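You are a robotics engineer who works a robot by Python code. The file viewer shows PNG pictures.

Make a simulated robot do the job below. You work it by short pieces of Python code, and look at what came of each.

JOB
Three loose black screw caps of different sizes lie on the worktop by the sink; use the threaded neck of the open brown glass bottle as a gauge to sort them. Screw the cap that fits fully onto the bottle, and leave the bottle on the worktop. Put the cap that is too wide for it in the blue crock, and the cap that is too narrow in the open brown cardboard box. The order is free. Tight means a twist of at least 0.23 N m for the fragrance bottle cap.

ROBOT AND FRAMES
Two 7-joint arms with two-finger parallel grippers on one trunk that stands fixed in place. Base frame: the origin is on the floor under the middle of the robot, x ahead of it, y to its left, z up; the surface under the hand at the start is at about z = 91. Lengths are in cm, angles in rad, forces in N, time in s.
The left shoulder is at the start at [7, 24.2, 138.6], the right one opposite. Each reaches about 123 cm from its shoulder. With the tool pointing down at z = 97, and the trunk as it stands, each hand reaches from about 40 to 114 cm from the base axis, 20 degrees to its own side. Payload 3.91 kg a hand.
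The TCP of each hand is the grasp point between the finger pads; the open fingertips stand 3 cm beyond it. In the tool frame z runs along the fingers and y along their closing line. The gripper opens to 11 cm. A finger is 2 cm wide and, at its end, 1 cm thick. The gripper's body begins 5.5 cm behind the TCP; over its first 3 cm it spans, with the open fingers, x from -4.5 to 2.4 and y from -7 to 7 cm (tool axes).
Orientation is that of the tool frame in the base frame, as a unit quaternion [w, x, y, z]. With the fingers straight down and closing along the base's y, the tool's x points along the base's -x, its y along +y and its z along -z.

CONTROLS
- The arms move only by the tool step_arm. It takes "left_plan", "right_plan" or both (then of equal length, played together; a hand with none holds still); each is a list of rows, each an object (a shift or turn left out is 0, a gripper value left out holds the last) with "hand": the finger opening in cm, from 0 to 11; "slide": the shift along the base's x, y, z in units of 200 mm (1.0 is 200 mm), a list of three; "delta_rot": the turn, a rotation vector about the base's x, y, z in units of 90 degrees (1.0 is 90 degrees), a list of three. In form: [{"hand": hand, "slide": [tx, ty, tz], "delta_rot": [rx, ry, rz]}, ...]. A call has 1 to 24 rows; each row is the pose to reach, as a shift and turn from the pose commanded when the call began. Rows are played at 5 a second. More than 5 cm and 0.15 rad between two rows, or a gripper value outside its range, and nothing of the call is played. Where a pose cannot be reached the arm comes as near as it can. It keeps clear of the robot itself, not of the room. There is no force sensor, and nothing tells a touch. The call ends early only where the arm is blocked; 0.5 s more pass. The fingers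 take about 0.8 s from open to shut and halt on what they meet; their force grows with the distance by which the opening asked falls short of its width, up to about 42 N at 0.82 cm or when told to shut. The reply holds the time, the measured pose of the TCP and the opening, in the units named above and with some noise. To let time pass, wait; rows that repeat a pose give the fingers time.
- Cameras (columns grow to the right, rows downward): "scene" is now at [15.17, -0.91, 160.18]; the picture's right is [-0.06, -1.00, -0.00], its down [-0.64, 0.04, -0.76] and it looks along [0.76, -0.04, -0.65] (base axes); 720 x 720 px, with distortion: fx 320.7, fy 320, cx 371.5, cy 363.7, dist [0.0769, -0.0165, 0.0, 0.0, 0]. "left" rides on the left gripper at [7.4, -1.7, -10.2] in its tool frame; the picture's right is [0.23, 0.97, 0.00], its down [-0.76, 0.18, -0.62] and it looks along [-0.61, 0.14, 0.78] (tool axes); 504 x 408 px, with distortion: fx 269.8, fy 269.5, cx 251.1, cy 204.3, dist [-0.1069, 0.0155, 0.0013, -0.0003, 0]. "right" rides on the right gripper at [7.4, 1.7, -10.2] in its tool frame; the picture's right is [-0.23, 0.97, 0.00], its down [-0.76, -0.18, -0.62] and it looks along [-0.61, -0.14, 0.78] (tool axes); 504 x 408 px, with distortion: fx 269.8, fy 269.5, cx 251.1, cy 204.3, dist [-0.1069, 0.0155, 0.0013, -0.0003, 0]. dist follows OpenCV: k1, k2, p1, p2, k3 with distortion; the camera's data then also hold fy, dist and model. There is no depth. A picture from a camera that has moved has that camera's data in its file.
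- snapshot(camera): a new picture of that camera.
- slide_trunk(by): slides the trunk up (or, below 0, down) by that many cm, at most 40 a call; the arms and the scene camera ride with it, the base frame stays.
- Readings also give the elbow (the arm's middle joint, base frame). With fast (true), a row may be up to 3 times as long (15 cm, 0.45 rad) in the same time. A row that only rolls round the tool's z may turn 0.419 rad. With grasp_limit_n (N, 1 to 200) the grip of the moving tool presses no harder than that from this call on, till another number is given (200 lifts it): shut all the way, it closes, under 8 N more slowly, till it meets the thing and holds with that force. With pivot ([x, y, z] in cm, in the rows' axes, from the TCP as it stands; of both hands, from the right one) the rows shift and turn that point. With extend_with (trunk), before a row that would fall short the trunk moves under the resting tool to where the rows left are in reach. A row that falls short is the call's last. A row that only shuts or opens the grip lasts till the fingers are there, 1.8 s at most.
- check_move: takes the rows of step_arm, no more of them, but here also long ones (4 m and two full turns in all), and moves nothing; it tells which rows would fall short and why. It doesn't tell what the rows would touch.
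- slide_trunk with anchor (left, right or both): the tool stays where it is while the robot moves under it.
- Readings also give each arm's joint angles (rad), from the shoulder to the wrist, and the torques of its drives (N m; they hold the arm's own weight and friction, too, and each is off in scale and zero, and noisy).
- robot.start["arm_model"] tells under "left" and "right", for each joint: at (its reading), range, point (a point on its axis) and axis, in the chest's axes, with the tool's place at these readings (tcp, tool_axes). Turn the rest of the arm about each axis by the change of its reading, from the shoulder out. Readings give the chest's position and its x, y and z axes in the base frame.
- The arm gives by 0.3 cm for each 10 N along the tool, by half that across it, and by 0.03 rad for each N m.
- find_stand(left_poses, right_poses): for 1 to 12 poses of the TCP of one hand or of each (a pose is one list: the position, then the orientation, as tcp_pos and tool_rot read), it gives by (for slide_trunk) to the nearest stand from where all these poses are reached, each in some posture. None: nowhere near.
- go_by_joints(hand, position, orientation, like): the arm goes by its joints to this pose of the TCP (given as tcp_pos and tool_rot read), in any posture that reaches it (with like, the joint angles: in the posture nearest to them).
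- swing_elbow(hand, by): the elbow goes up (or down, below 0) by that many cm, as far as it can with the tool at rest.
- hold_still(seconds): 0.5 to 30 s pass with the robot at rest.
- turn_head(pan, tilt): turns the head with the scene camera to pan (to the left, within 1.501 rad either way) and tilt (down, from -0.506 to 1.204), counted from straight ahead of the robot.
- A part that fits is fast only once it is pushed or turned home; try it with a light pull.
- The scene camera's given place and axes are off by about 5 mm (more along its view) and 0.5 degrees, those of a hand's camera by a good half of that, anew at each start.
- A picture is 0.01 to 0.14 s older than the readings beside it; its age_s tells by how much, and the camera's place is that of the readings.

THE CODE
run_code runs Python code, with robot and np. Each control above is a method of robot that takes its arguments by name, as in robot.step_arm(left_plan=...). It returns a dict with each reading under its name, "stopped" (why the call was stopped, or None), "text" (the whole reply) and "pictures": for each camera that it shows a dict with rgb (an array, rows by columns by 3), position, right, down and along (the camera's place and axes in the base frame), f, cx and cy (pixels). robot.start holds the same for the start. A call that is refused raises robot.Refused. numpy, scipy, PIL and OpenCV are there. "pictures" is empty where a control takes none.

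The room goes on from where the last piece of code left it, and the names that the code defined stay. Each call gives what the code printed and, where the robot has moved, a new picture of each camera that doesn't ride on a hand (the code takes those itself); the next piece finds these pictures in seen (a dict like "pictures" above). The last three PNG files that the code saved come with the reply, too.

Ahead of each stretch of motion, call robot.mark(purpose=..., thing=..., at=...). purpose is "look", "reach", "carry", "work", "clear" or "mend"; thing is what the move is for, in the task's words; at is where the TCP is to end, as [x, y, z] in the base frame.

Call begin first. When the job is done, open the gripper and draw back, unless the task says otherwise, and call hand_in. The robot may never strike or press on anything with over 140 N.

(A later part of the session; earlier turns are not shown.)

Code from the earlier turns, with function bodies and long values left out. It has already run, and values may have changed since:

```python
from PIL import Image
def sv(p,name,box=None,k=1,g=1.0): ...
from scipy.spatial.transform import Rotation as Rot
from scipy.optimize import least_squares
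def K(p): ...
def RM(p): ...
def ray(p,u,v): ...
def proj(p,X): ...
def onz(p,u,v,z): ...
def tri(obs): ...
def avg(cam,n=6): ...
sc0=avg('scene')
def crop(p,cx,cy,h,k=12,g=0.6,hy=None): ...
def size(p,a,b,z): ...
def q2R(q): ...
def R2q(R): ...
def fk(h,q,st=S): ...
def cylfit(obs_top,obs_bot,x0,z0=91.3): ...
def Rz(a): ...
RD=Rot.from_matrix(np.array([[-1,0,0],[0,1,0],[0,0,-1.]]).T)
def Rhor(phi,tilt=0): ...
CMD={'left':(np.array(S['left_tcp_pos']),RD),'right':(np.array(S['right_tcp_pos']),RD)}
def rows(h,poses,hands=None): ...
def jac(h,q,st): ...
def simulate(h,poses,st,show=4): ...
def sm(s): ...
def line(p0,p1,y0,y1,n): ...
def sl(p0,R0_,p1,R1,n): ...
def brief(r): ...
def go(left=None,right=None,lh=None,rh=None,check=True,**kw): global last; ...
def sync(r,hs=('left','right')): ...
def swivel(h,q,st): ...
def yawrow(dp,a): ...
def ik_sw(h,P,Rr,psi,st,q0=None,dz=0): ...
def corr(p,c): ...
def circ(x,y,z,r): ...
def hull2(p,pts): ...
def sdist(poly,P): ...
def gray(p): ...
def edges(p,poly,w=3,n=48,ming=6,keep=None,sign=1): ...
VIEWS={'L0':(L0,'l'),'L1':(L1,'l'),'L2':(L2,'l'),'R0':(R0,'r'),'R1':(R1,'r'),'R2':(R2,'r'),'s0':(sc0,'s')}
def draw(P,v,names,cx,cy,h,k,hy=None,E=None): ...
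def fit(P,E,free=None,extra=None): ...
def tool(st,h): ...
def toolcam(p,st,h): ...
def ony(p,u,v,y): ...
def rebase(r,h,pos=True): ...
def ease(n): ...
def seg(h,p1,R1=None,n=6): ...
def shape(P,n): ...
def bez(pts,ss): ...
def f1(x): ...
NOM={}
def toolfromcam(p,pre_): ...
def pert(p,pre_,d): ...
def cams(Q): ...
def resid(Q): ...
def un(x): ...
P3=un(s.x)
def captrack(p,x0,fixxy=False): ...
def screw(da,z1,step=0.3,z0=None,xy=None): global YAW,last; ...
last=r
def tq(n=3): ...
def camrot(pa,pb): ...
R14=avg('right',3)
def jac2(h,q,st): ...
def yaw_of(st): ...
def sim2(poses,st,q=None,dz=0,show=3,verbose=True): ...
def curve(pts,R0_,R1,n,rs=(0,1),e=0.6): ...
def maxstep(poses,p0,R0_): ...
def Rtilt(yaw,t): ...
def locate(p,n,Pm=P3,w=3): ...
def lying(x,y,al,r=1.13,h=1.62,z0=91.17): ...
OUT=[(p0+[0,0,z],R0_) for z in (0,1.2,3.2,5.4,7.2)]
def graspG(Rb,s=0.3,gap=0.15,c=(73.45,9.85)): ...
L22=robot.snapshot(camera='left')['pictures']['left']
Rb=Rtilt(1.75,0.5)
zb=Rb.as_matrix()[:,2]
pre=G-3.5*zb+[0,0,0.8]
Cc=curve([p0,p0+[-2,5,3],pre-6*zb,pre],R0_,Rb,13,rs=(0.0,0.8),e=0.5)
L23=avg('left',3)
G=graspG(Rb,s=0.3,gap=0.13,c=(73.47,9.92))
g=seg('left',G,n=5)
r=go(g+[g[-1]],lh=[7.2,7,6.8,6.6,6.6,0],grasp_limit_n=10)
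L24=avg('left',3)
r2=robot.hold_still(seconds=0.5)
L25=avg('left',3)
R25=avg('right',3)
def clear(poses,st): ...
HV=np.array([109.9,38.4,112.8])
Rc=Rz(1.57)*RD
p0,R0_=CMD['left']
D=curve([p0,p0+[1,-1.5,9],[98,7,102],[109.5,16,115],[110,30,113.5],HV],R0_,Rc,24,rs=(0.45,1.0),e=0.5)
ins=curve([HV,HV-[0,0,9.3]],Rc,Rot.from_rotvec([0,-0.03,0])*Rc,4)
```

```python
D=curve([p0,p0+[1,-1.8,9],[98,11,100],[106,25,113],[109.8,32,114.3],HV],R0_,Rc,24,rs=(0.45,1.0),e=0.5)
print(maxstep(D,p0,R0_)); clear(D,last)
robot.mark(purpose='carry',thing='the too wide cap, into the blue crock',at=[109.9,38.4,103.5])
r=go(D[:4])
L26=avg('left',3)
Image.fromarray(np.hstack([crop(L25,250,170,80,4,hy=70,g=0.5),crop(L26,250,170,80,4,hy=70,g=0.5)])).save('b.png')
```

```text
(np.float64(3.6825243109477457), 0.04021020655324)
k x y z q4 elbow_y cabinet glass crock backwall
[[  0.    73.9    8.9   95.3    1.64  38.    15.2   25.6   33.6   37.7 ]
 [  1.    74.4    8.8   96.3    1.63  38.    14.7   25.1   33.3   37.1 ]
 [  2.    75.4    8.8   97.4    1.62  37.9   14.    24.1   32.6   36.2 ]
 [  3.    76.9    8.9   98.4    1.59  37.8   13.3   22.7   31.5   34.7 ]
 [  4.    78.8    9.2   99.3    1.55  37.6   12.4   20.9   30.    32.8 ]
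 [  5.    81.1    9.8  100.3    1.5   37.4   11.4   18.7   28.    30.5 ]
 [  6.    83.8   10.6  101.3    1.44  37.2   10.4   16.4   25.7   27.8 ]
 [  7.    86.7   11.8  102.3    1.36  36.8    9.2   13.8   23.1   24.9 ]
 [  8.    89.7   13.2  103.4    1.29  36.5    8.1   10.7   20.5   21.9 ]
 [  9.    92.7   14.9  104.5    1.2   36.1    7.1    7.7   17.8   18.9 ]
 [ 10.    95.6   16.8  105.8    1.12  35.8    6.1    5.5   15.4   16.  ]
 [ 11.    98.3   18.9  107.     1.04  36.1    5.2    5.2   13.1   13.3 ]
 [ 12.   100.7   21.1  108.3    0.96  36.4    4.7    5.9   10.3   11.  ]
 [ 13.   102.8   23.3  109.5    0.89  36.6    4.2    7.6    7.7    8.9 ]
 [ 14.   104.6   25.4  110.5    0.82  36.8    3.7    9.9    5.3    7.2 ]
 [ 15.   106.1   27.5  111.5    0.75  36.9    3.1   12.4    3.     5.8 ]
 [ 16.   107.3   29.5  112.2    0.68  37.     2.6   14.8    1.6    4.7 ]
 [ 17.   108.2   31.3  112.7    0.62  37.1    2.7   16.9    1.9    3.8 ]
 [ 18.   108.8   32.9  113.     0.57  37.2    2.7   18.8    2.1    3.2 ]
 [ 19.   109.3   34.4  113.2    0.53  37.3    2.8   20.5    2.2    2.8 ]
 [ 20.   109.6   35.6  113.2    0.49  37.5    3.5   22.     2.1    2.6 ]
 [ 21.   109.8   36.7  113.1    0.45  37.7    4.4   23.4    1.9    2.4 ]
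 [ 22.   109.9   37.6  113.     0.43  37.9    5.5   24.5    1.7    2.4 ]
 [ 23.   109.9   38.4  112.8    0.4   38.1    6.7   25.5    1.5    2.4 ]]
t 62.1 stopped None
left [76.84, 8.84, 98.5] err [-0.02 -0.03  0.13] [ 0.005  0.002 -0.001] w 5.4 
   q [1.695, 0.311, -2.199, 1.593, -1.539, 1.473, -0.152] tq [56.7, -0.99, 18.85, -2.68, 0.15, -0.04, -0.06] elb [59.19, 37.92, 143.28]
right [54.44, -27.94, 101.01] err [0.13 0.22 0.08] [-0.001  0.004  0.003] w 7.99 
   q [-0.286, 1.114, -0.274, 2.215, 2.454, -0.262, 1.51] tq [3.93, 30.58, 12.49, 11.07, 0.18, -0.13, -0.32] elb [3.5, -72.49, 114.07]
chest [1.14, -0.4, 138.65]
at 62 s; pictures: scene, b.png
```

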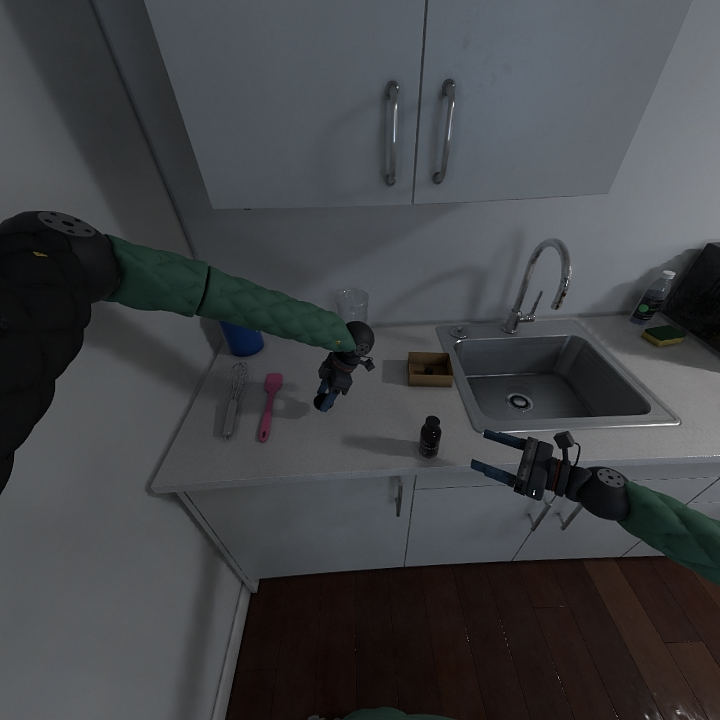

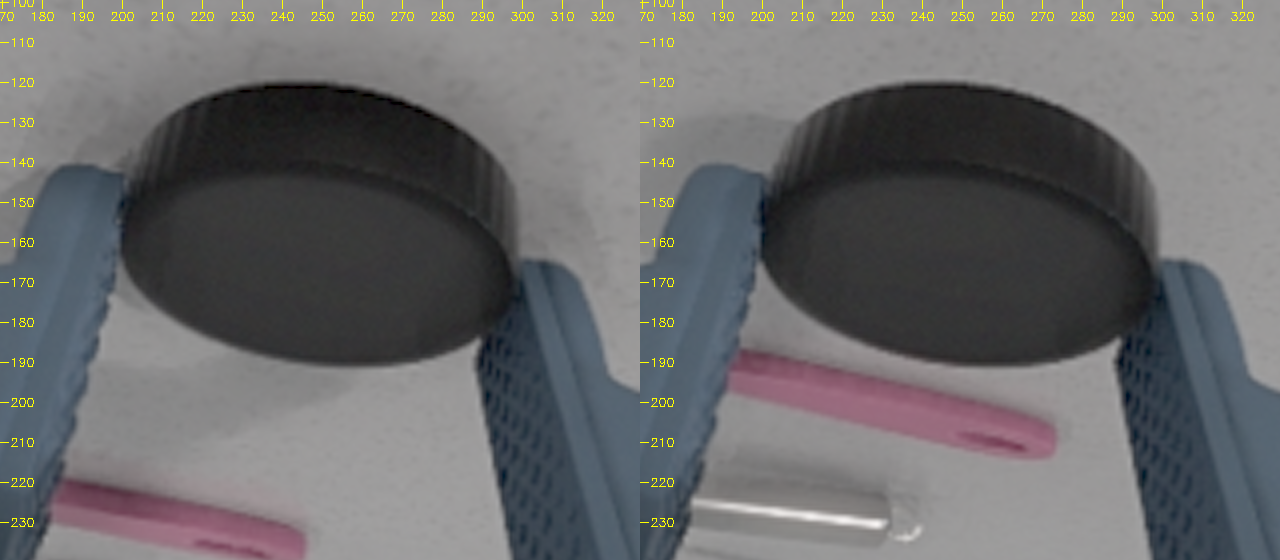

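```python
D2=[(p+np.array([0,0,0.6*np.exp(-((i-15.5)/3)**2)]),Rr) for i,(p,Rr) in enumerate(D)][4:]
r=go(D2)
if r['stopped']: sync(r,('left',))
st27=r
L27=avg('left',4); sv(L27,'b.png',None,2,0.6)
sc2=avg('scene',4); Image.fromarray(crop(sc2,240,290,70,7)).save('c.png')
```

```text
t 66.6 stopped None
left [110.28, 38.56, 112.81] err [0.38 0.16 0.01] [-0.004  0.001 -0.002] w 5.4 
   q [1.58, 0.335, -1.883, 0.422, -1.279, 1.447, -1.504] tq [67.19, -1.35, 10.95, -5.11, 0.37, -0.68, -0.09] elb [59.36, 39.09, 137.48]
right [54.44, -27.92, 101.03] err [0.13 0.24 0.1 ] [-0.     0.002 -0.   ] w 7.99 
   q [-0.293, 1.121, -0.262, 2.224, 2.459, -0.26, 1.511] tq [3.75, 29.59, 12.34, 10.56, 0.23, -0.24, -0.3] elb [3.38, -72.23, 113.8]
chest [1.21, -0.26, 138.11]
at 67 s; pictures: scene, b.png, c.png
```

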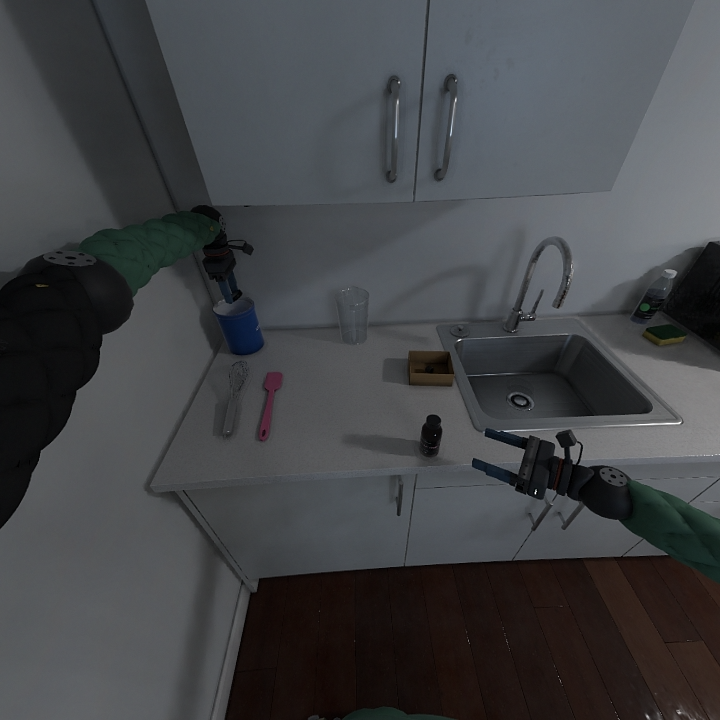

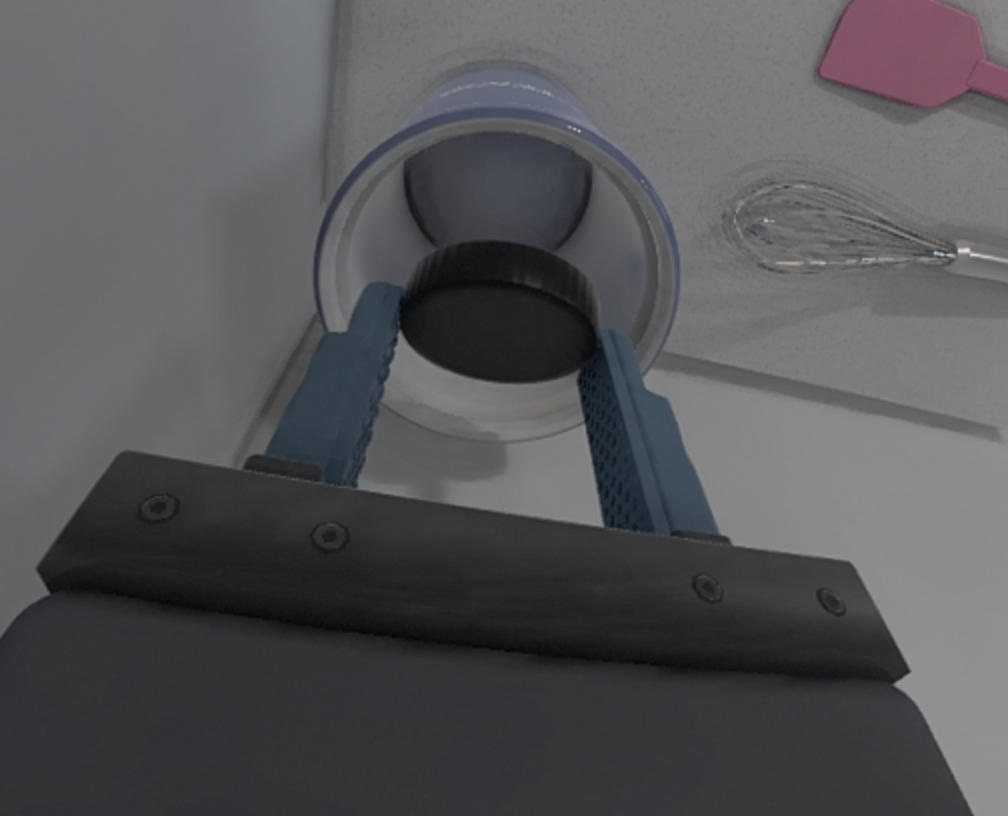

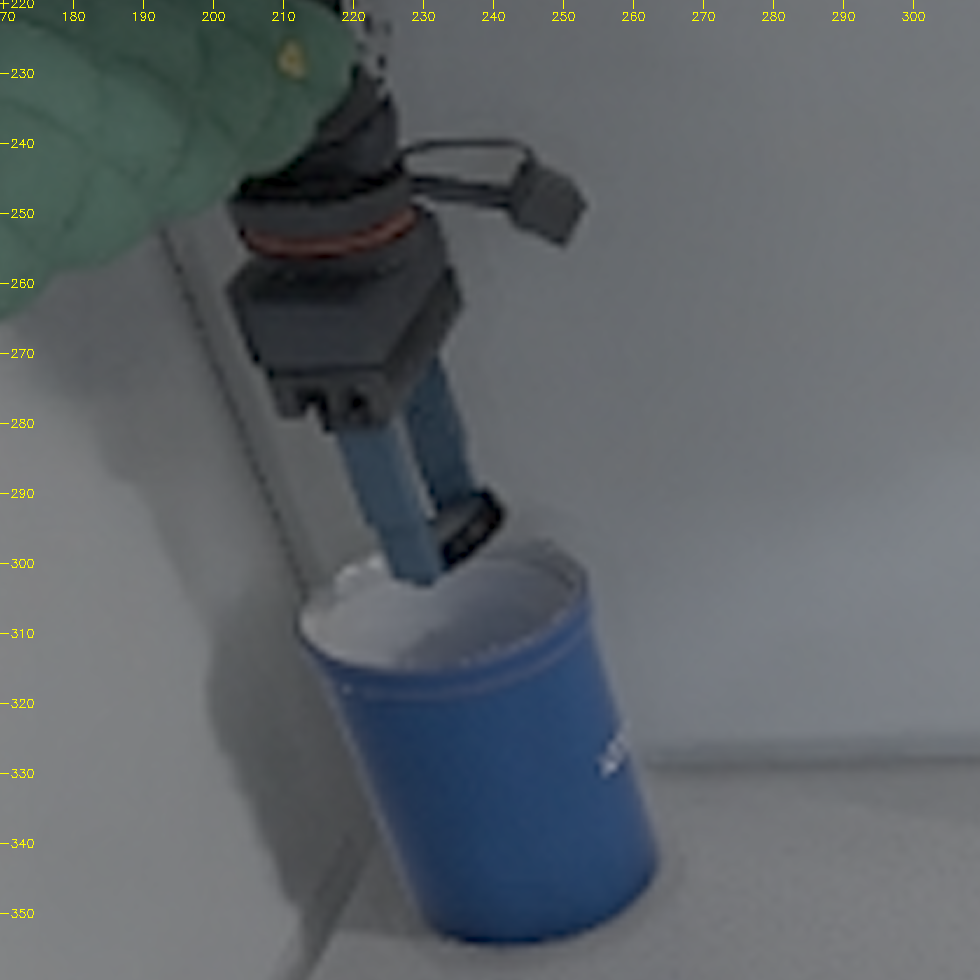

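```python
qL=corr(L27,np.array(P3['l'])); qs=corr(sc0,np.array(P3['s']))
outer=np.array([(313,270),(322,220),(350,168),(400,129),(450,110),(500,105),(560,116),(610,143),(655,190),(680,255),(678,305),(660,350),(560,433),(500,442),(440,435),(390,412),(322,325)])/2-0.25
inner=np.array([(345,262),(356,215),(385,172),(430,142),(490,131),(550,142),(600,172),(635,215),(649,262),(643,310),(500,405),(440,393)])/2-0.25
floor=np.array([(404,175),(412,212),(434,246),(560,246),(582,218),(592,180)])/2-0.25
so=np.array([(212.4,309),(217,314.5),(228,316.3),(240,314.7),(250,308.7),(253.7,303),(248,297.7),(238,296.6),(225,299.3),(216,304)])
def f(x): return np.r_[sdist(hull2(qL,circ(x[0],x[1],x[2]-0.2,x[3])),outer),sdist(hull2(qs,circ(x[0],x[1],x[2],x[3])),so)*0.7]
s=least_squares(f,[110,38.5,107,6.2],loss='soft_l1');print(s.x.round(2),s.fun.round(1)); CK=s.x
for z in (CK[2]-0.3,CK[2]-1.0):
    s=least_squares(lambda x:sdist(hull2(qL,circ(x[0],x[1],z,x[2])),inner),[110,38.5,5.2],loss='soft_l1');print('inner',z,s.x.round(2),s.fun.round(1))
s=least_squares(lambda x:sdist(hull2(qL,circ(CK[0],CK[1],x[0],x[1])),floor),[92,5.2]);print('floor',s.x.round(2),s.fun.round(1))
print('tcp by cam',toolfromcam(L27,'L')[0],'cmd',CMD['left'][0])
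tc=corr(NOM['L'],np.array(P3['l']))
def onx(p,u,v,x):
    d=ray(p,u,v); return p['position']+d*(x-p['position'][0])/d[0]
for uv in ((325,333),(305,378),(266,453),(245,462),(668,398),(678,430),(716,535),(730,541)): print(uv,onx(tc,uv[0]/2,uv[1]/2,0.9).round(2))
```

```text
[109.98  39.01 107.14   6.29] [-0.8 -0.5  0.8  0.4  0.3  0.3  0.  -0.6 -0.4  0.1  0.1 -0.5  0.7  0.2  0.7  0.5 -0.8 -1.3 -0.6 -0.   0.5  0.2  0.8  0.3 -0.1 -0.6 -0.9]
inner 106.84240947717281 [110.12  38.47   5.07] [ 0.2  0.3  0.7  0.5 -0.7 -1.4 -1.3  0.2  1.4  1.6 -0.8 -1.6]
inner 106.1424094771728 [110.05  38.81   5.28] [ 0.2  0.3  0.7  0.5 -0.7 -1.4 -1.3  0.2  1.4  1.6 -0.8 -1.6]
floor [92.12  5.32] [-0.3 -0.6  0.3 -0.1  0.3  0.4]
tcp by cam [110.18468139  38.37748236 112.96292366] cmd [109.9         38.4        112.80115827]
(325, 333) [ 0.9  -4.12 -0.02]
(305, 378) [ 0.9  -4.08 -1.78]
(266, 453) [ 0.9  -4.13 -3.99]
(245, 462) [ 0.9  -4.39 -4.28]
(668, 398) [0.9  4.3  0.03]
(678, 430) [ 0.9   4.22 -1.21]
(716, 535) [ 0.9   4.18 -4.26]
(730, 541) [ 0.9   4.45 -4.37]
at 67 s; pictures: none, as the robot has not moved
```

```python
p0,R0_=CMD['left']; IN=np.array([109.76,38.9,102.8]); Ri=Rot.from_rotvec([0,-0.02,0])*R0_
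print(Ri.as_matrix()[:,2])
ins=curve([p0,[109.72,38.9,111],IN+[-0.03,0,3],IN],R0_,Ri,8,e=0.6)
sim2(ins,last,show=2)
r=go(ins)
if r and r['stopped']: sync(r,('left',))
L28=avg('left',3); sv(L28,'b.png',None,2,0.6)
sc3=avg('scene',3); Image.fromarray(crop(sc3,240,305,60,8)).save('c.png')
```

```text
[ 0.01999867 -0.         -0.99980001]
1 [109.8  38.6 111.4] [ 1.57  0.36 -1.89  0.47 -1.29  1.43 -1.48] elb [ 58.9  39.9 137.2] wr [110.  39. 130.] psi 72 err 0.00
3 [109.8  38.8 108.3] [ 1.54  0.35 -1.89  0.45 -1.29  1.39 -1.49] elb [ 59.   39.6 135.4] wr [110.  39. 127.] psi 72 err 0.00
5 [109.7  38.9 104.8] [ 1.5   0.33 -1.89  0.41 -1.29  1.36 -1.51] elb [ 59.1  38.6 133.3] wr [109.  39. 124.] psi 72 err 0.00
7 [109.8  38.9 102.8] [ 1.48  0.32 -1.88  0.38 -1.28  1.34 -1.52] elb [ 59.1  37.9 132. ] wr [109.  39. 122.] psi 72 err 0.00
max elbow y 39.9
CHECK left hand would fall short: row 7, 8 (row 7: the arm is stretched; short by 0.8 cm and 0.0 rad; the last pose is in reach with the trunk moved by -5.0 cm; with extend_with the robot looks for a place from which the rows are in reach)
at 67 s; pictures: scene, b.png, c.png
```

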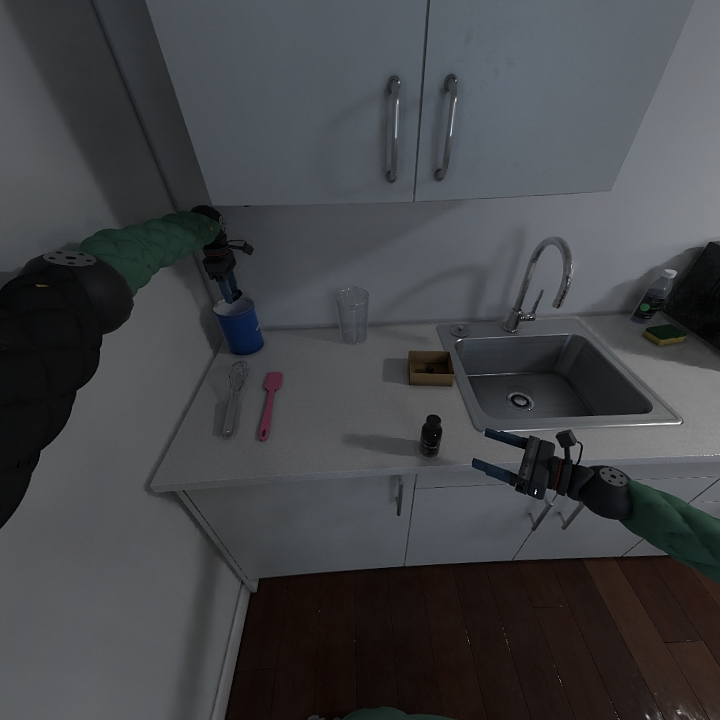

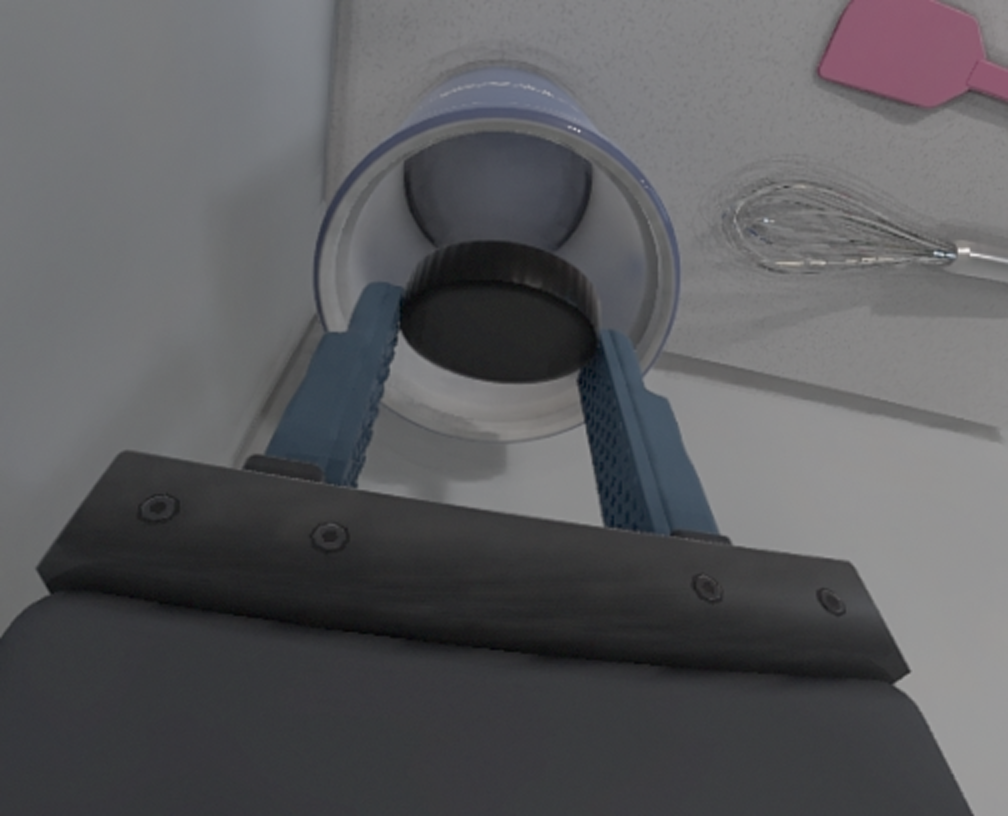

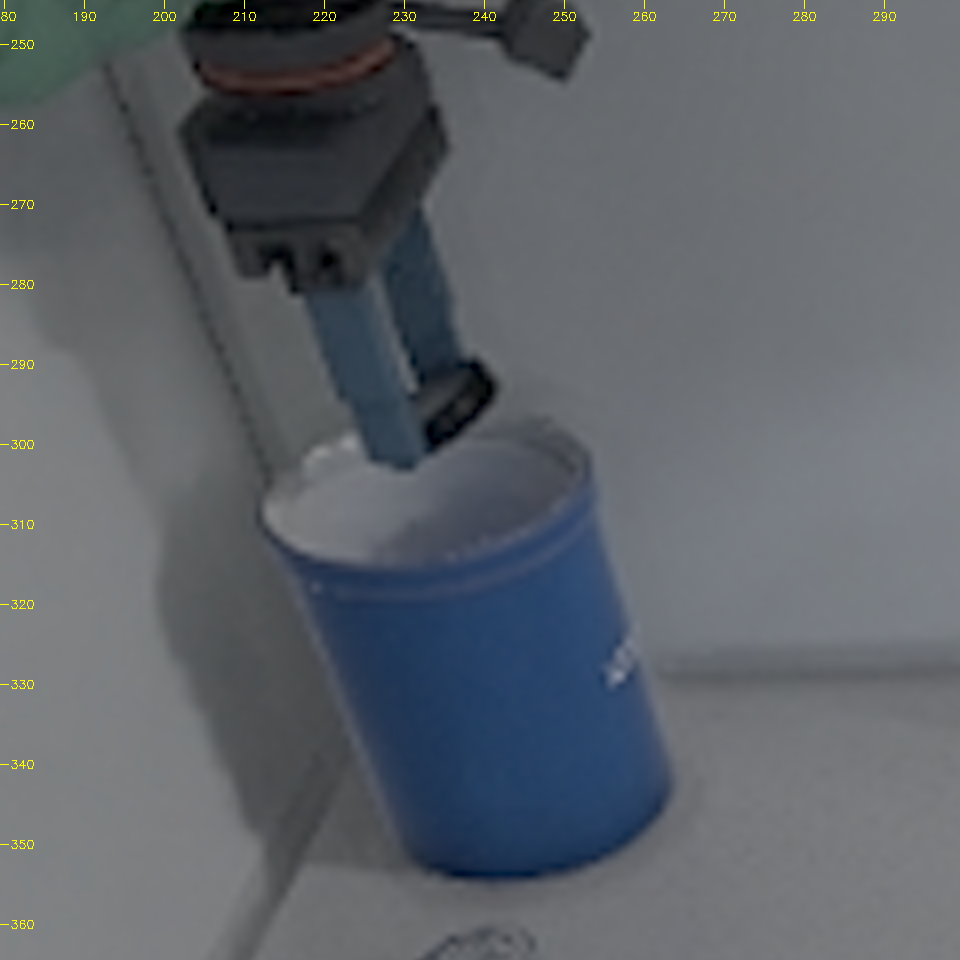

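```python
def insertion(ly,lx,z=102.9):
    out=[]
    for s in (0.08,0.2,0.35,0.52,0.68,0.83,0.94,1):
        Rr=Rot.from_rotvec([lx*min(1,s*2),-ly*s**1.2,0])*R0_; zz=p0[2]+(z-p0[2])*s; a=min(1,s*3.5)
        zt=Rr.as_matrix()[:,2]; c=np.array([p0[0]+(109.72-p0[0])*a,p0[1]+(38.9-p0[1])*a])
        out.append((np.r_[c+zt[:2]*1.5,zz],Rr))
    return out
for ly,lx in ((0.03,0.04),(0.035,0.05),(0.045,0.05),(0.03,0.08)):
    ins=insertion(ly,lx); print(ly,lx,ins[-1][1].as_matrix()[:,2].round(3),robot.check_move(left_plan=rows('left',ins))['text'][:110]); sim2(ins,last,show=4)
```

```text
0.03 0.04 [ 0.03   0.04  -0.999] every row is in reach
3 [109.7  39.  107.7] [ 1.54  0.35 -1.91  0.46 -1.31  1.38 -1.47] elb [ 59.   39.5 135.4] wr [109.  38. 127.] psi 71 err 0.00
7 [109.8  39.  102.9] [ 1.49  0.33 -1.91  0.42 -1.31  1.32 -1.49] elb [ 59.   38.5 132.6] wr [109.  38. 122.] psi 70 err 0.00
max elbow y 39.8
0.035 0.05 [ 0.035  0.05  -0.998] every row is in reach
3 [109.7  39.  107.7] [ 1.54  0.35 -1.92  0.47 -1.32  1.38 -1.46] elb [ 59.   39.6 135.4] wr [109.  38. 127.] psi 71 err 0.00
7 [109.8  39.  102.9] [ 1.49  0.33 -1.91  0.44 -1.32  1.32 -1.48] elb [ 59.   38.8 132.7] wr [109.  38. 122.] psi 70 err 0.00
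max elbow y 39.8
0.045 0.05 [ 0.045  0.05  -0.998] every row is in reach
3 [109.8  39.  107.7] [ 1.54  0.35 -1.92  0.48 -1.32  1.37 -1.46] elb [ 58.9  39.8 135.5] wr [109.  38. 127.] psi 71 err 0.00
7 [109.8  39.  102.9] [ 1.49  0.34 -1.91  0.46 -1.32  1.3  -1.46] elb [ 58.8  39.3 132.9] wr [109.  38. 122.] psi 70 err 0.00
max elbow y 39.9
0.03 0.08 [ 0.03   0.08  -0.996] every row is in reach
3 [109.7  39.  107.7] [ 1.55  0.35 -1.93  0.47 -1.33  1.38 -1.45] elb [ 59.   39.4 135.6] wr [109.  38. 127.] psi 70 err 0.00
7 [109.8  39.  102.9] [ 1.49  0.33 -1.93  0.43 -1.34  1.32 -1.47] elb [ 59.1  38.4 132.8] wr [109.  38. 122.] psi 69 err 0.00
max elbow y 39.7
at 67 s; pictures: scene
```

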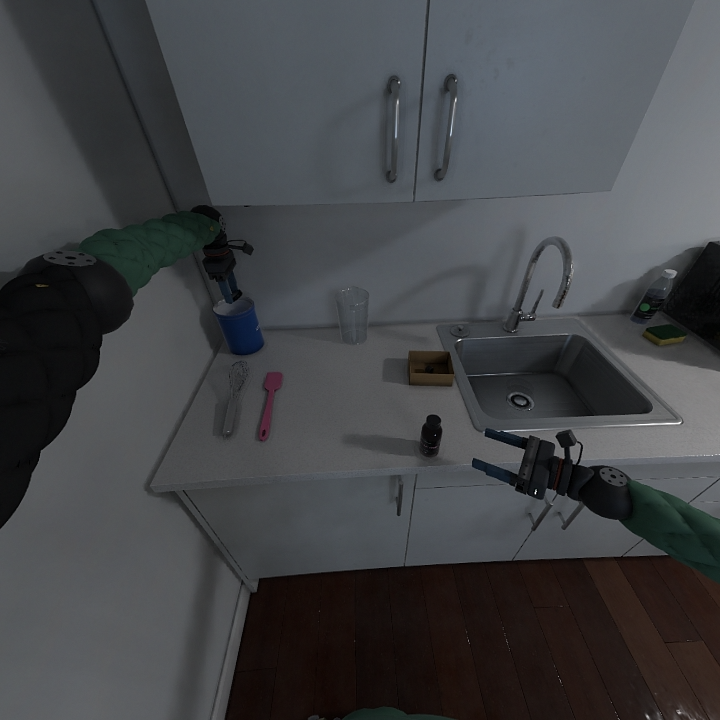

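```python
ins=insertion(0.035,0.05,103.0); HVp=CMD['left']
r=go(ins)
if r and r['stopped']: sync(r,('left',))
L28=avg('left',3); sv(L28,'b.png',None,2,0.6)
sc3=avg('scene',3); Image.fromarray(crop(sc3,240,305,60,8)).save('c.png')
```

```text
t 68.8 stopped None
left [109.97, 39.16, 103.04] err [0.2  0.19 0.04] [ 0.002  0.008 -0.   ] w 5.4 
   q [1.48, 0.311, -1.899, 0.382, -1.323, 1.326, -1.508] tq [66.85, 0.52, 9.84, -4.8, 0.4, -0.5, -0.32] elb [59.01, 37.26, 132.59]
right [54.35, -28.05, 101.03] err [0.04 0.11 0.1 ] [-0.     0.002 -0.   ] w 7.99 
   q [-0.293, 1.121, -0.262, 2.224, 2.457, -0.26, 1.511] tq [4.83, 30.47, 12.41, 11.04, 0.24, -0.15, -0.3] elb [3.38, -72.23, 113.8]
chest [1.2, -0.29, 138.11]
at 69 s; pictures: scene, b.png, c.png
```

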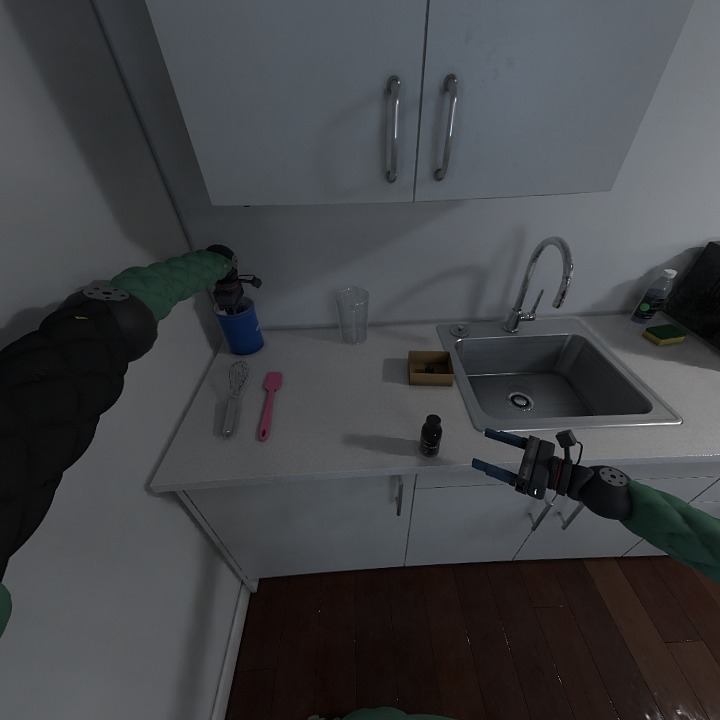

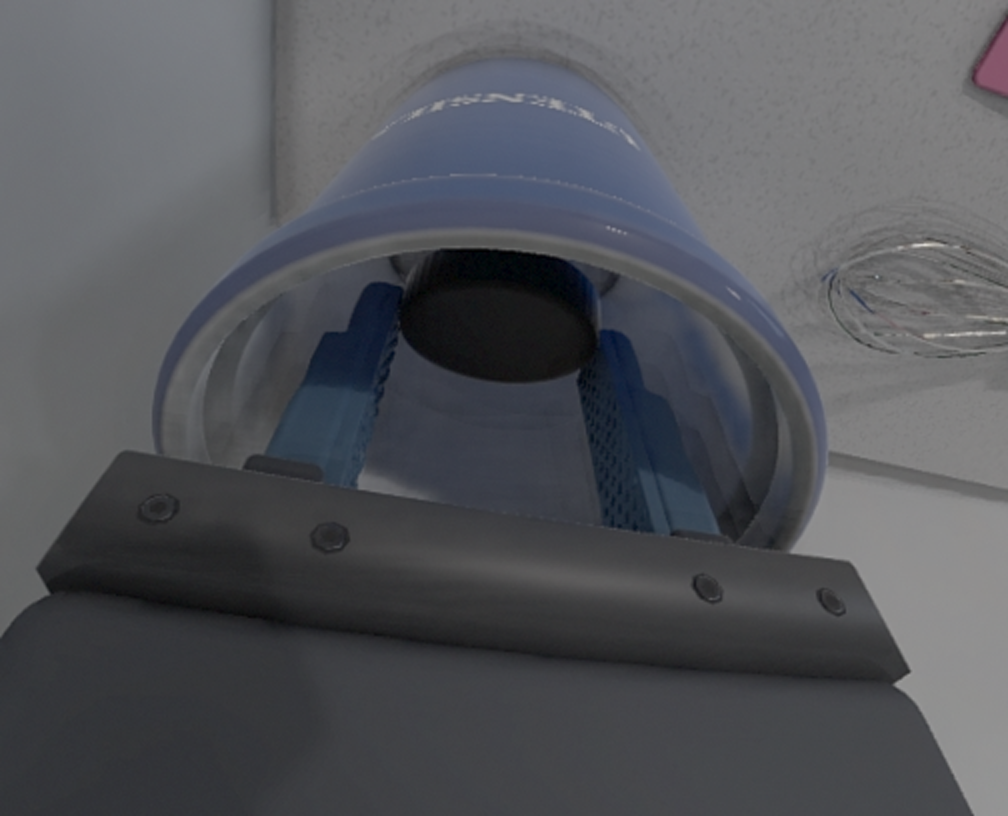

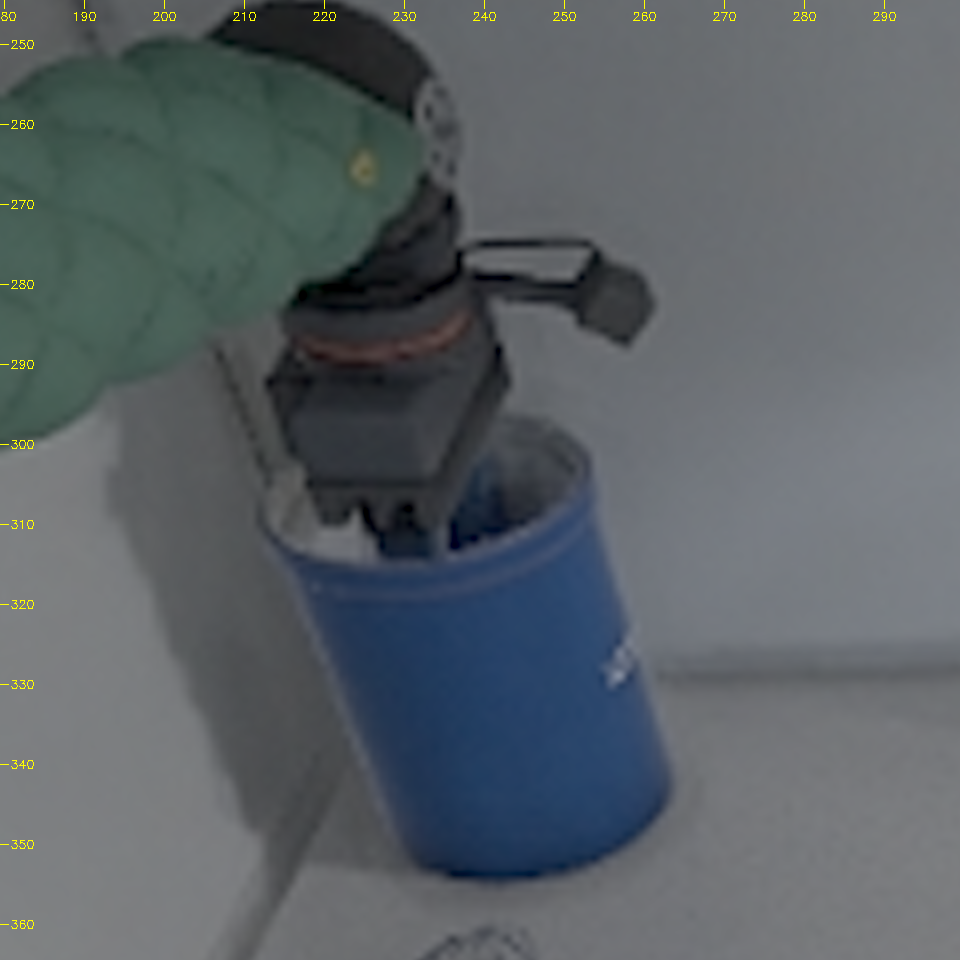

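```python
up=[ins[-1],ins[-1]]+ins[-2::-1]+[(np.array([109.85,38.3,113.2]),HVp[1])]
robot.mark(purpose='clear',thing='the too wide cap in the blue crock',at=[109.85,38.3,113.2])
r=go(up,lh=[6.0]*len(up))
if r and r['stopped']: sync(r,('left',))
L29=avg('left',3); sv(L29,'b.png',None,2,0.6)
p0,R0_=CMD['left']; END=np.array([96,15,111.])
BK=curve([p0,[109.5,31,114],[105,23,113],END],R0_,Rtilt(1.7,0.3),11,e=0.5)
print(maxstep(BK,p0,R0_)); clear(BK,last)
```

```text
t 72.3 stopped None
left [109.83, 38.35, 113.0] err [-0.02  0.05 -0.2 ] [0.004 0.001 0.001] w 6.03 
   q [1.581, 0.358, -1.854, 0.471, -1.318, 1.447, -1.475] tq [70.14, -1.14, 12.87, -4.97, 0.44, -0.57, -0.15] elb [58.94, 39.85, 138.07]
right [54.39, -27.81, 100.92] err [ 0.08  0.35 -0.01] [-0.     0.002 -0.   ] w 7.99 
   q [-0.298, 1.11, -0.255, 2.22, 2.431, -0.267, 1.532] tq [4.13, 29.94, 11.51, 10.4, 0.23, -0.12, -0.28] elb [2.86, -72.36, 113.47]
chest [1.08, -0.24, 138.36]
(np.float64(3.2465001583132302), 0.02970558340054151)
k x y z q4 elbow_y cabinet glass crock backwall
[[  0.   109.7   37.   113.3    0.49  39.5    5.    24.3    2.1    2.5 ]
 [  1.   109.5   35.3  113.4    0.54  39.5    3.6   22.5    2.2    2.7 ]
 [  2.   109.    33.2  113.5    0.6   39.6    2.4   20.4    2.3    3.2 ]
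 [  3.   108.1   30.8  113.4    0.68  39.9    2.    18.     2.3    4.  ]
 [  4.   106.9   28.2  113.3    0.76  40.2    2.2   15.6    3.3    5.2 ]
 [  5.   105.3   25.6  113.     0.85  40.5    2.    13.1    5.7    6.7 ]
 [  6.   103.5   22.9  112.6    0.94  40.7    2.2   11.     8.6    8.5 ]
 [  7.   101.5   20.5  112.2    1.02  40.8    2.6    9.4   11.5   10.5 ]
 [  8.    99.4   18.2  111.8    1.09  40.7    3.     8.4   14.    12.6 ]
 [  9.    97.5   16.4  111.3    1.15  40.5    3.1    8.    16.3   14.4 ]
 [ 10.    96.    15.   111.     1.19  40.2    3.2    8.    18.    15.9 ]]
at 72 s; pictures: scene, b.png
```

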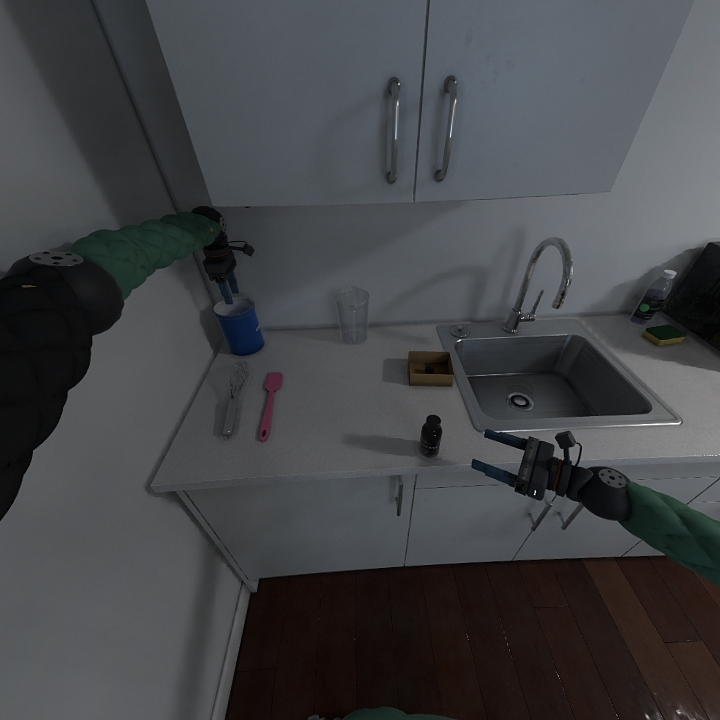

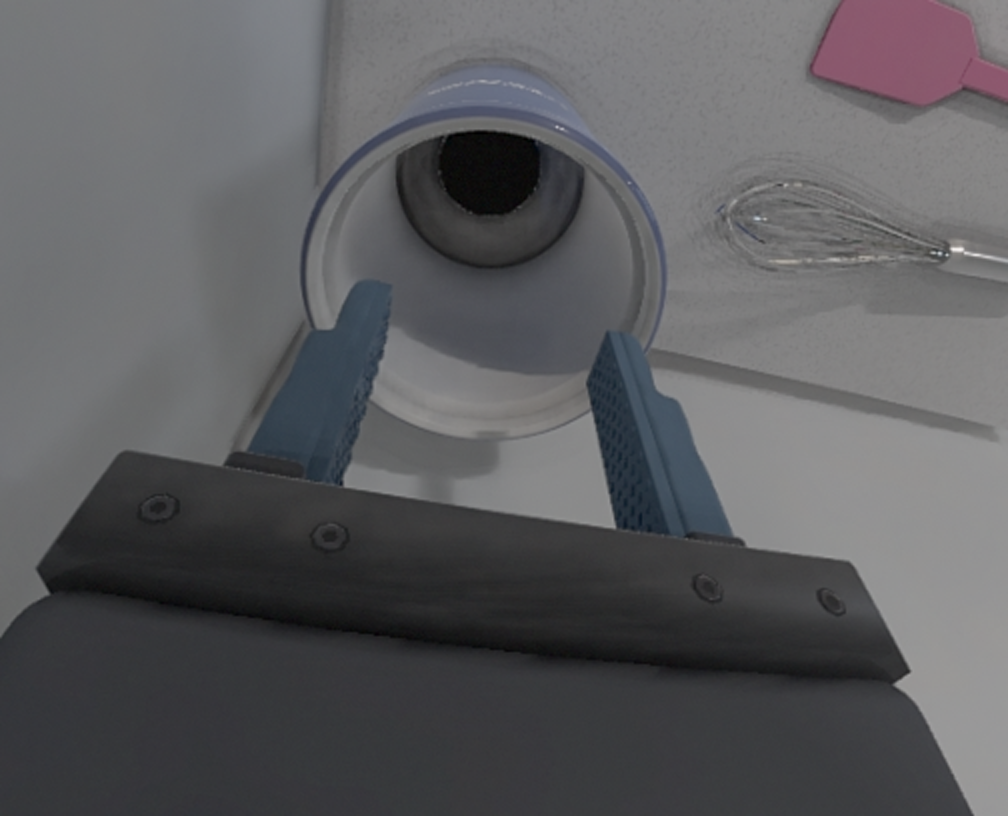

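```python
END=np.array([99,19,108.5])
BK=curve([p0,[110,31,113.3],[107,25,112],END],R0_,Rtilt(1.75,0.5),12,rs=(0,0.9),e=0.5)
print(maxstep(BK,p0,R0_)); clear(BK,last)
print(robot.check_move(left_plan=rows('left',BK))['text'])
```

```text
(np.float64(2.4189054875009868), 0.04914580800951545)
k x y z q4 elbow_y cabinet glass crock backwall
[[  0.   109.8   37.2  113.2    0.47  39.     5.    24.1    2.     2.4 ]
 [  1.   109.8   35.7  113.2    0.5   38.4    3.7   22.3    2.     2.4 ]
 [  2.   109.5   34.   113.1    0.53  37.8    2.8   20.2    2.     2.6 ]
 [  3.   109.1   32.1  112.9    0.58  37.3    2.8   18.     2.     2.9 ]
 [  4.   108.4   30.2  112.6    0.63  36.9    2.7   15.8    1.8    3.5 ]
 [  5.   107.5   28.2  112.2    0.68  36.7    2.8   13.5    2.4    4.4 ]
 [  6.   106.3   26.2  111.7    0.75  36.5    3.2   11.2    4.1    5.6 ]
 [  7.   104.8   24.4  111.1    0.81  36.4    3.7    9.     6.2    6.9 ]
 [  8.   103.3   22.7  110.4    0.87  36.2    4.1    7.1    8.     8.4 ]
 [  9.   101.7   21.2  109.7    0.93  35.9    4.4    5.7    9.7    9.9 ]
 [ 10.   100.2   19.9  109.     0.97  35.7    4.7    4.9   11.2   11.4 ]
 [ 11.    99.    19.   108.5    1.02  36.1    5.     4.9   12.5   12.6 ]]
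every row is in reach
at 72 s; pictures: scene
```

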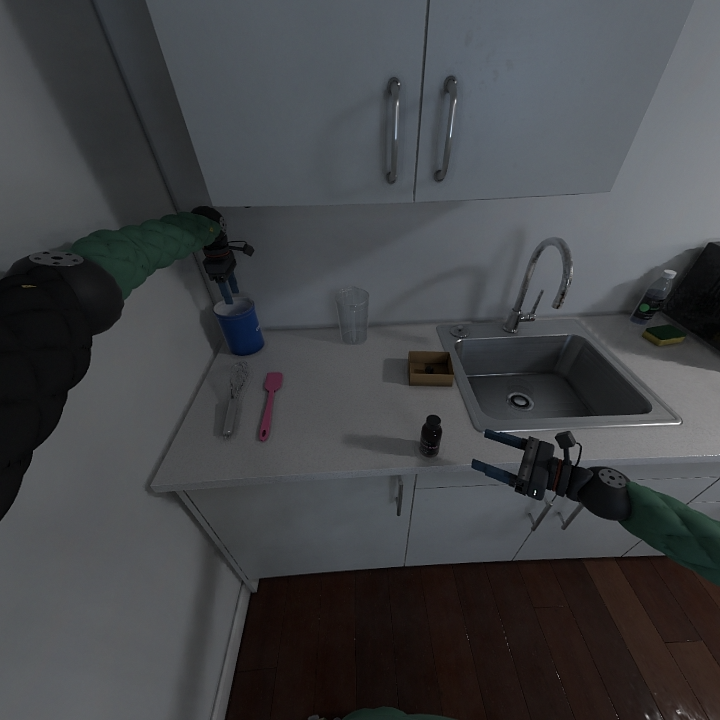

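```python
robot.mark(purpose='clear',thing='blue crock',at=[float(v) for v in END])
r=go(BK,lh=np.linspace(6.0,9,12))
scE=avg('scene',4); RE=avg('right',3)
Image.fromarray(np.vstack([crop(sc0,340,375,140,4,hy=95),crop(scE,340,375,140,4,hy=95)])).save('a.png')
Image.fromarray(np.hstack([crop(R14,255,115,60,5,hy=75),crop(RE,255,115,60,5,hy=75)])).save('b.png')
```

```text
t 75.8 stopped None
left [98.87, 19.03, 108.52] err [-0.13  0.03  0.02] [-0.    -0.002 -0.001] w 8.99 
   q [1.703, 0.265, -2.157, 1.021, -1.489, 1.555, -0.689] tq [64.02, -2.74, 16.81, -6.36, 0.01, -0.38, -0.22] elb [59.93, 35.3, 143.48]
right [54.41, -28.0, 100.99] err [0.1  0.16 0.06] [-0.     0.002 -0.   ] w 7.99 
   q [-0.293, 1.11, -0.26, 2.22, 2.426, -0.265, 1.538] tq [4.38, 30.67, 12.42, 11.09, 0.16, -0.17, -0.25] elb [3.45, -72.3, 113.6]
chest [1.07, -0.35, 138.42]
at 76 s; pictures: scene, a.png, b.png
```

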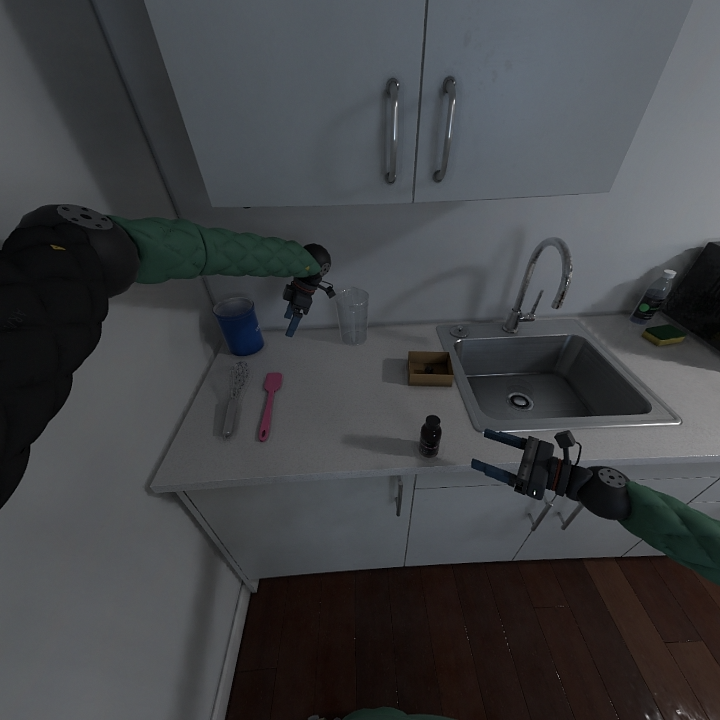

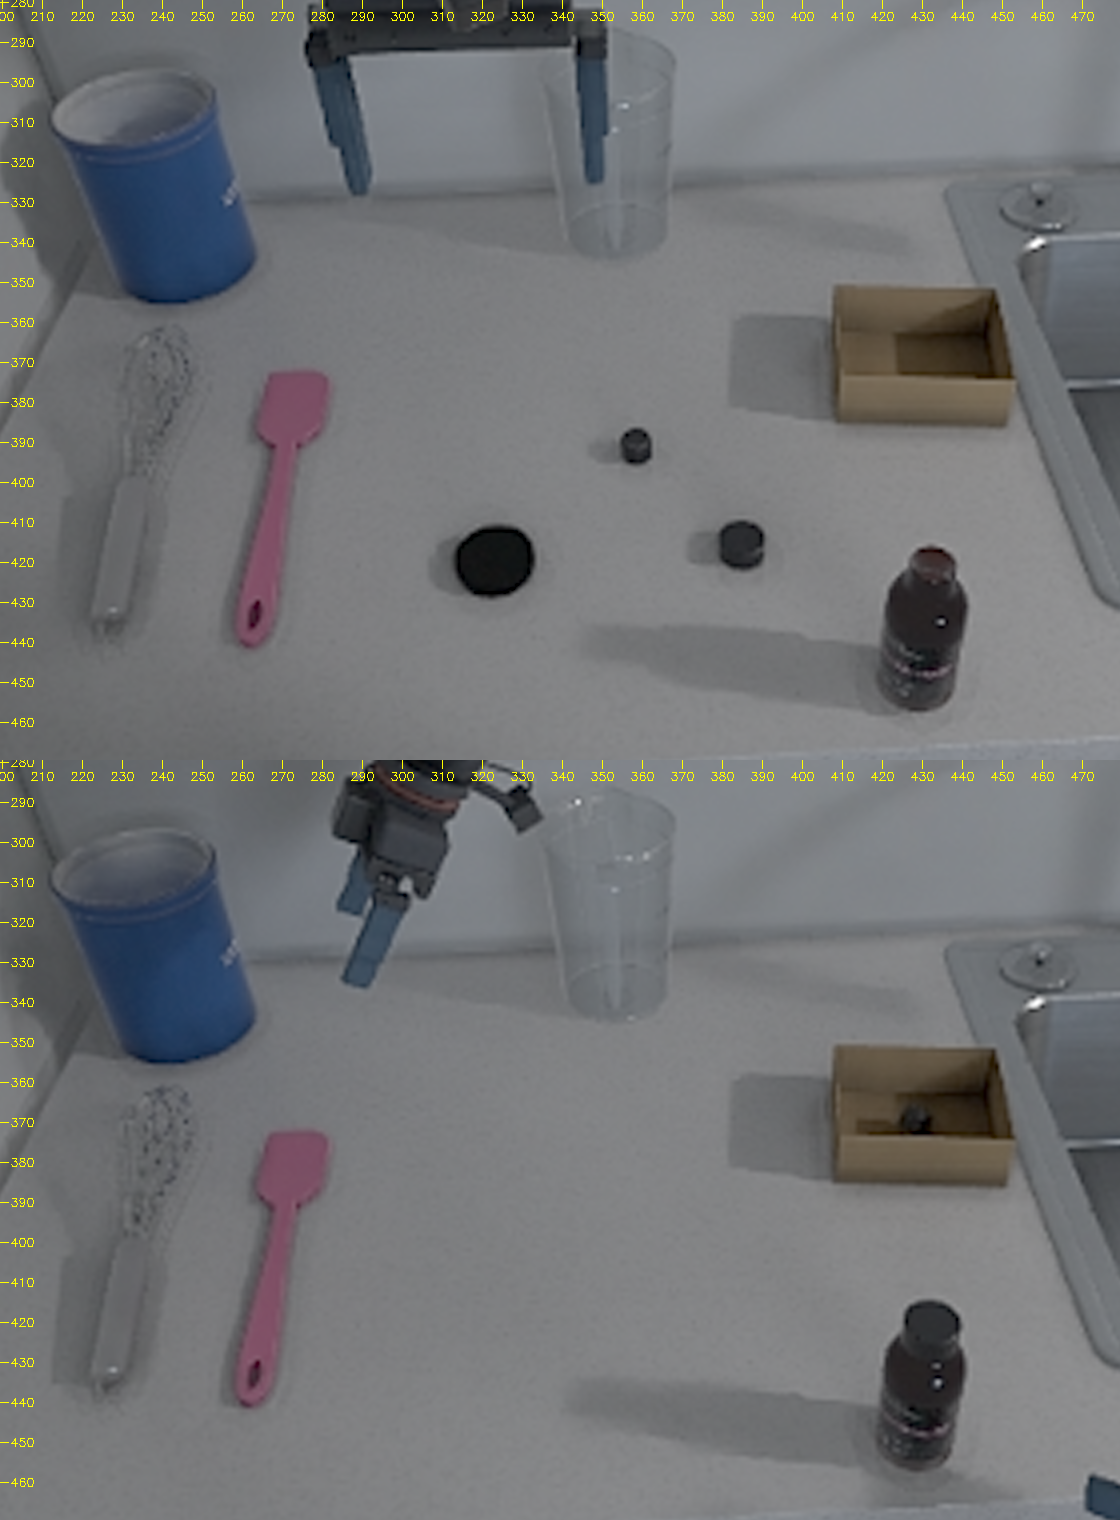

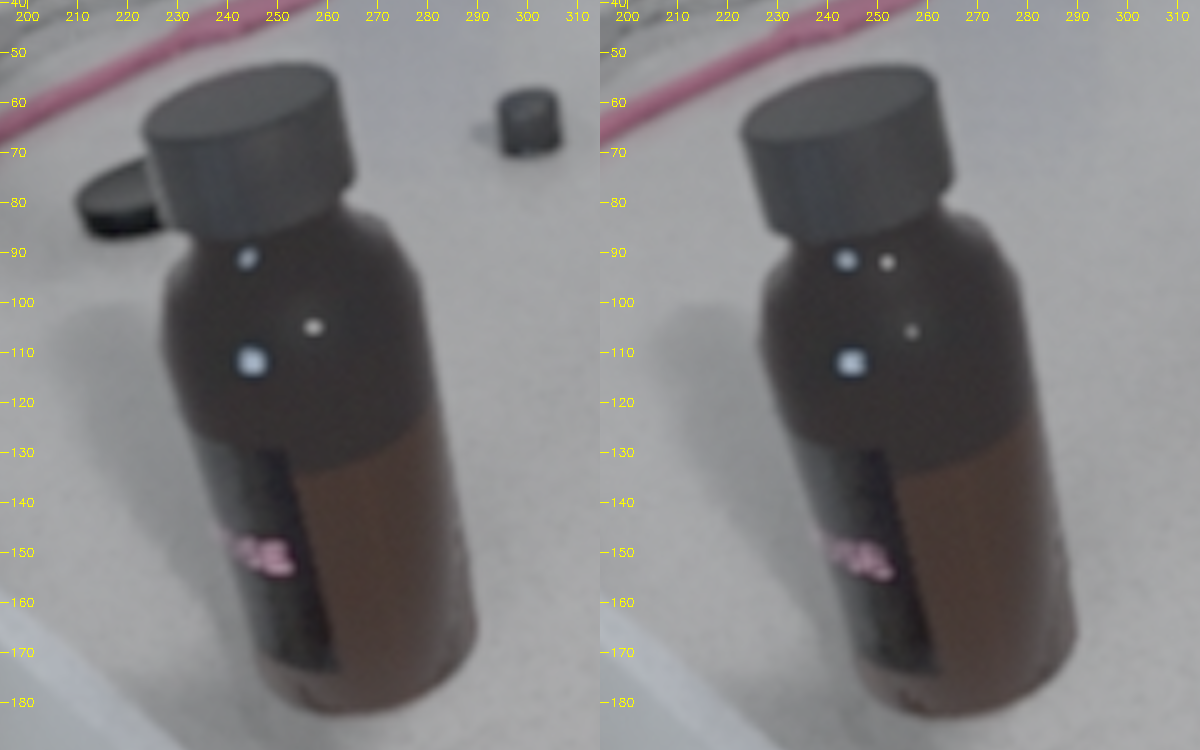

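Request:
hand_in()

```text
Handed in.
```

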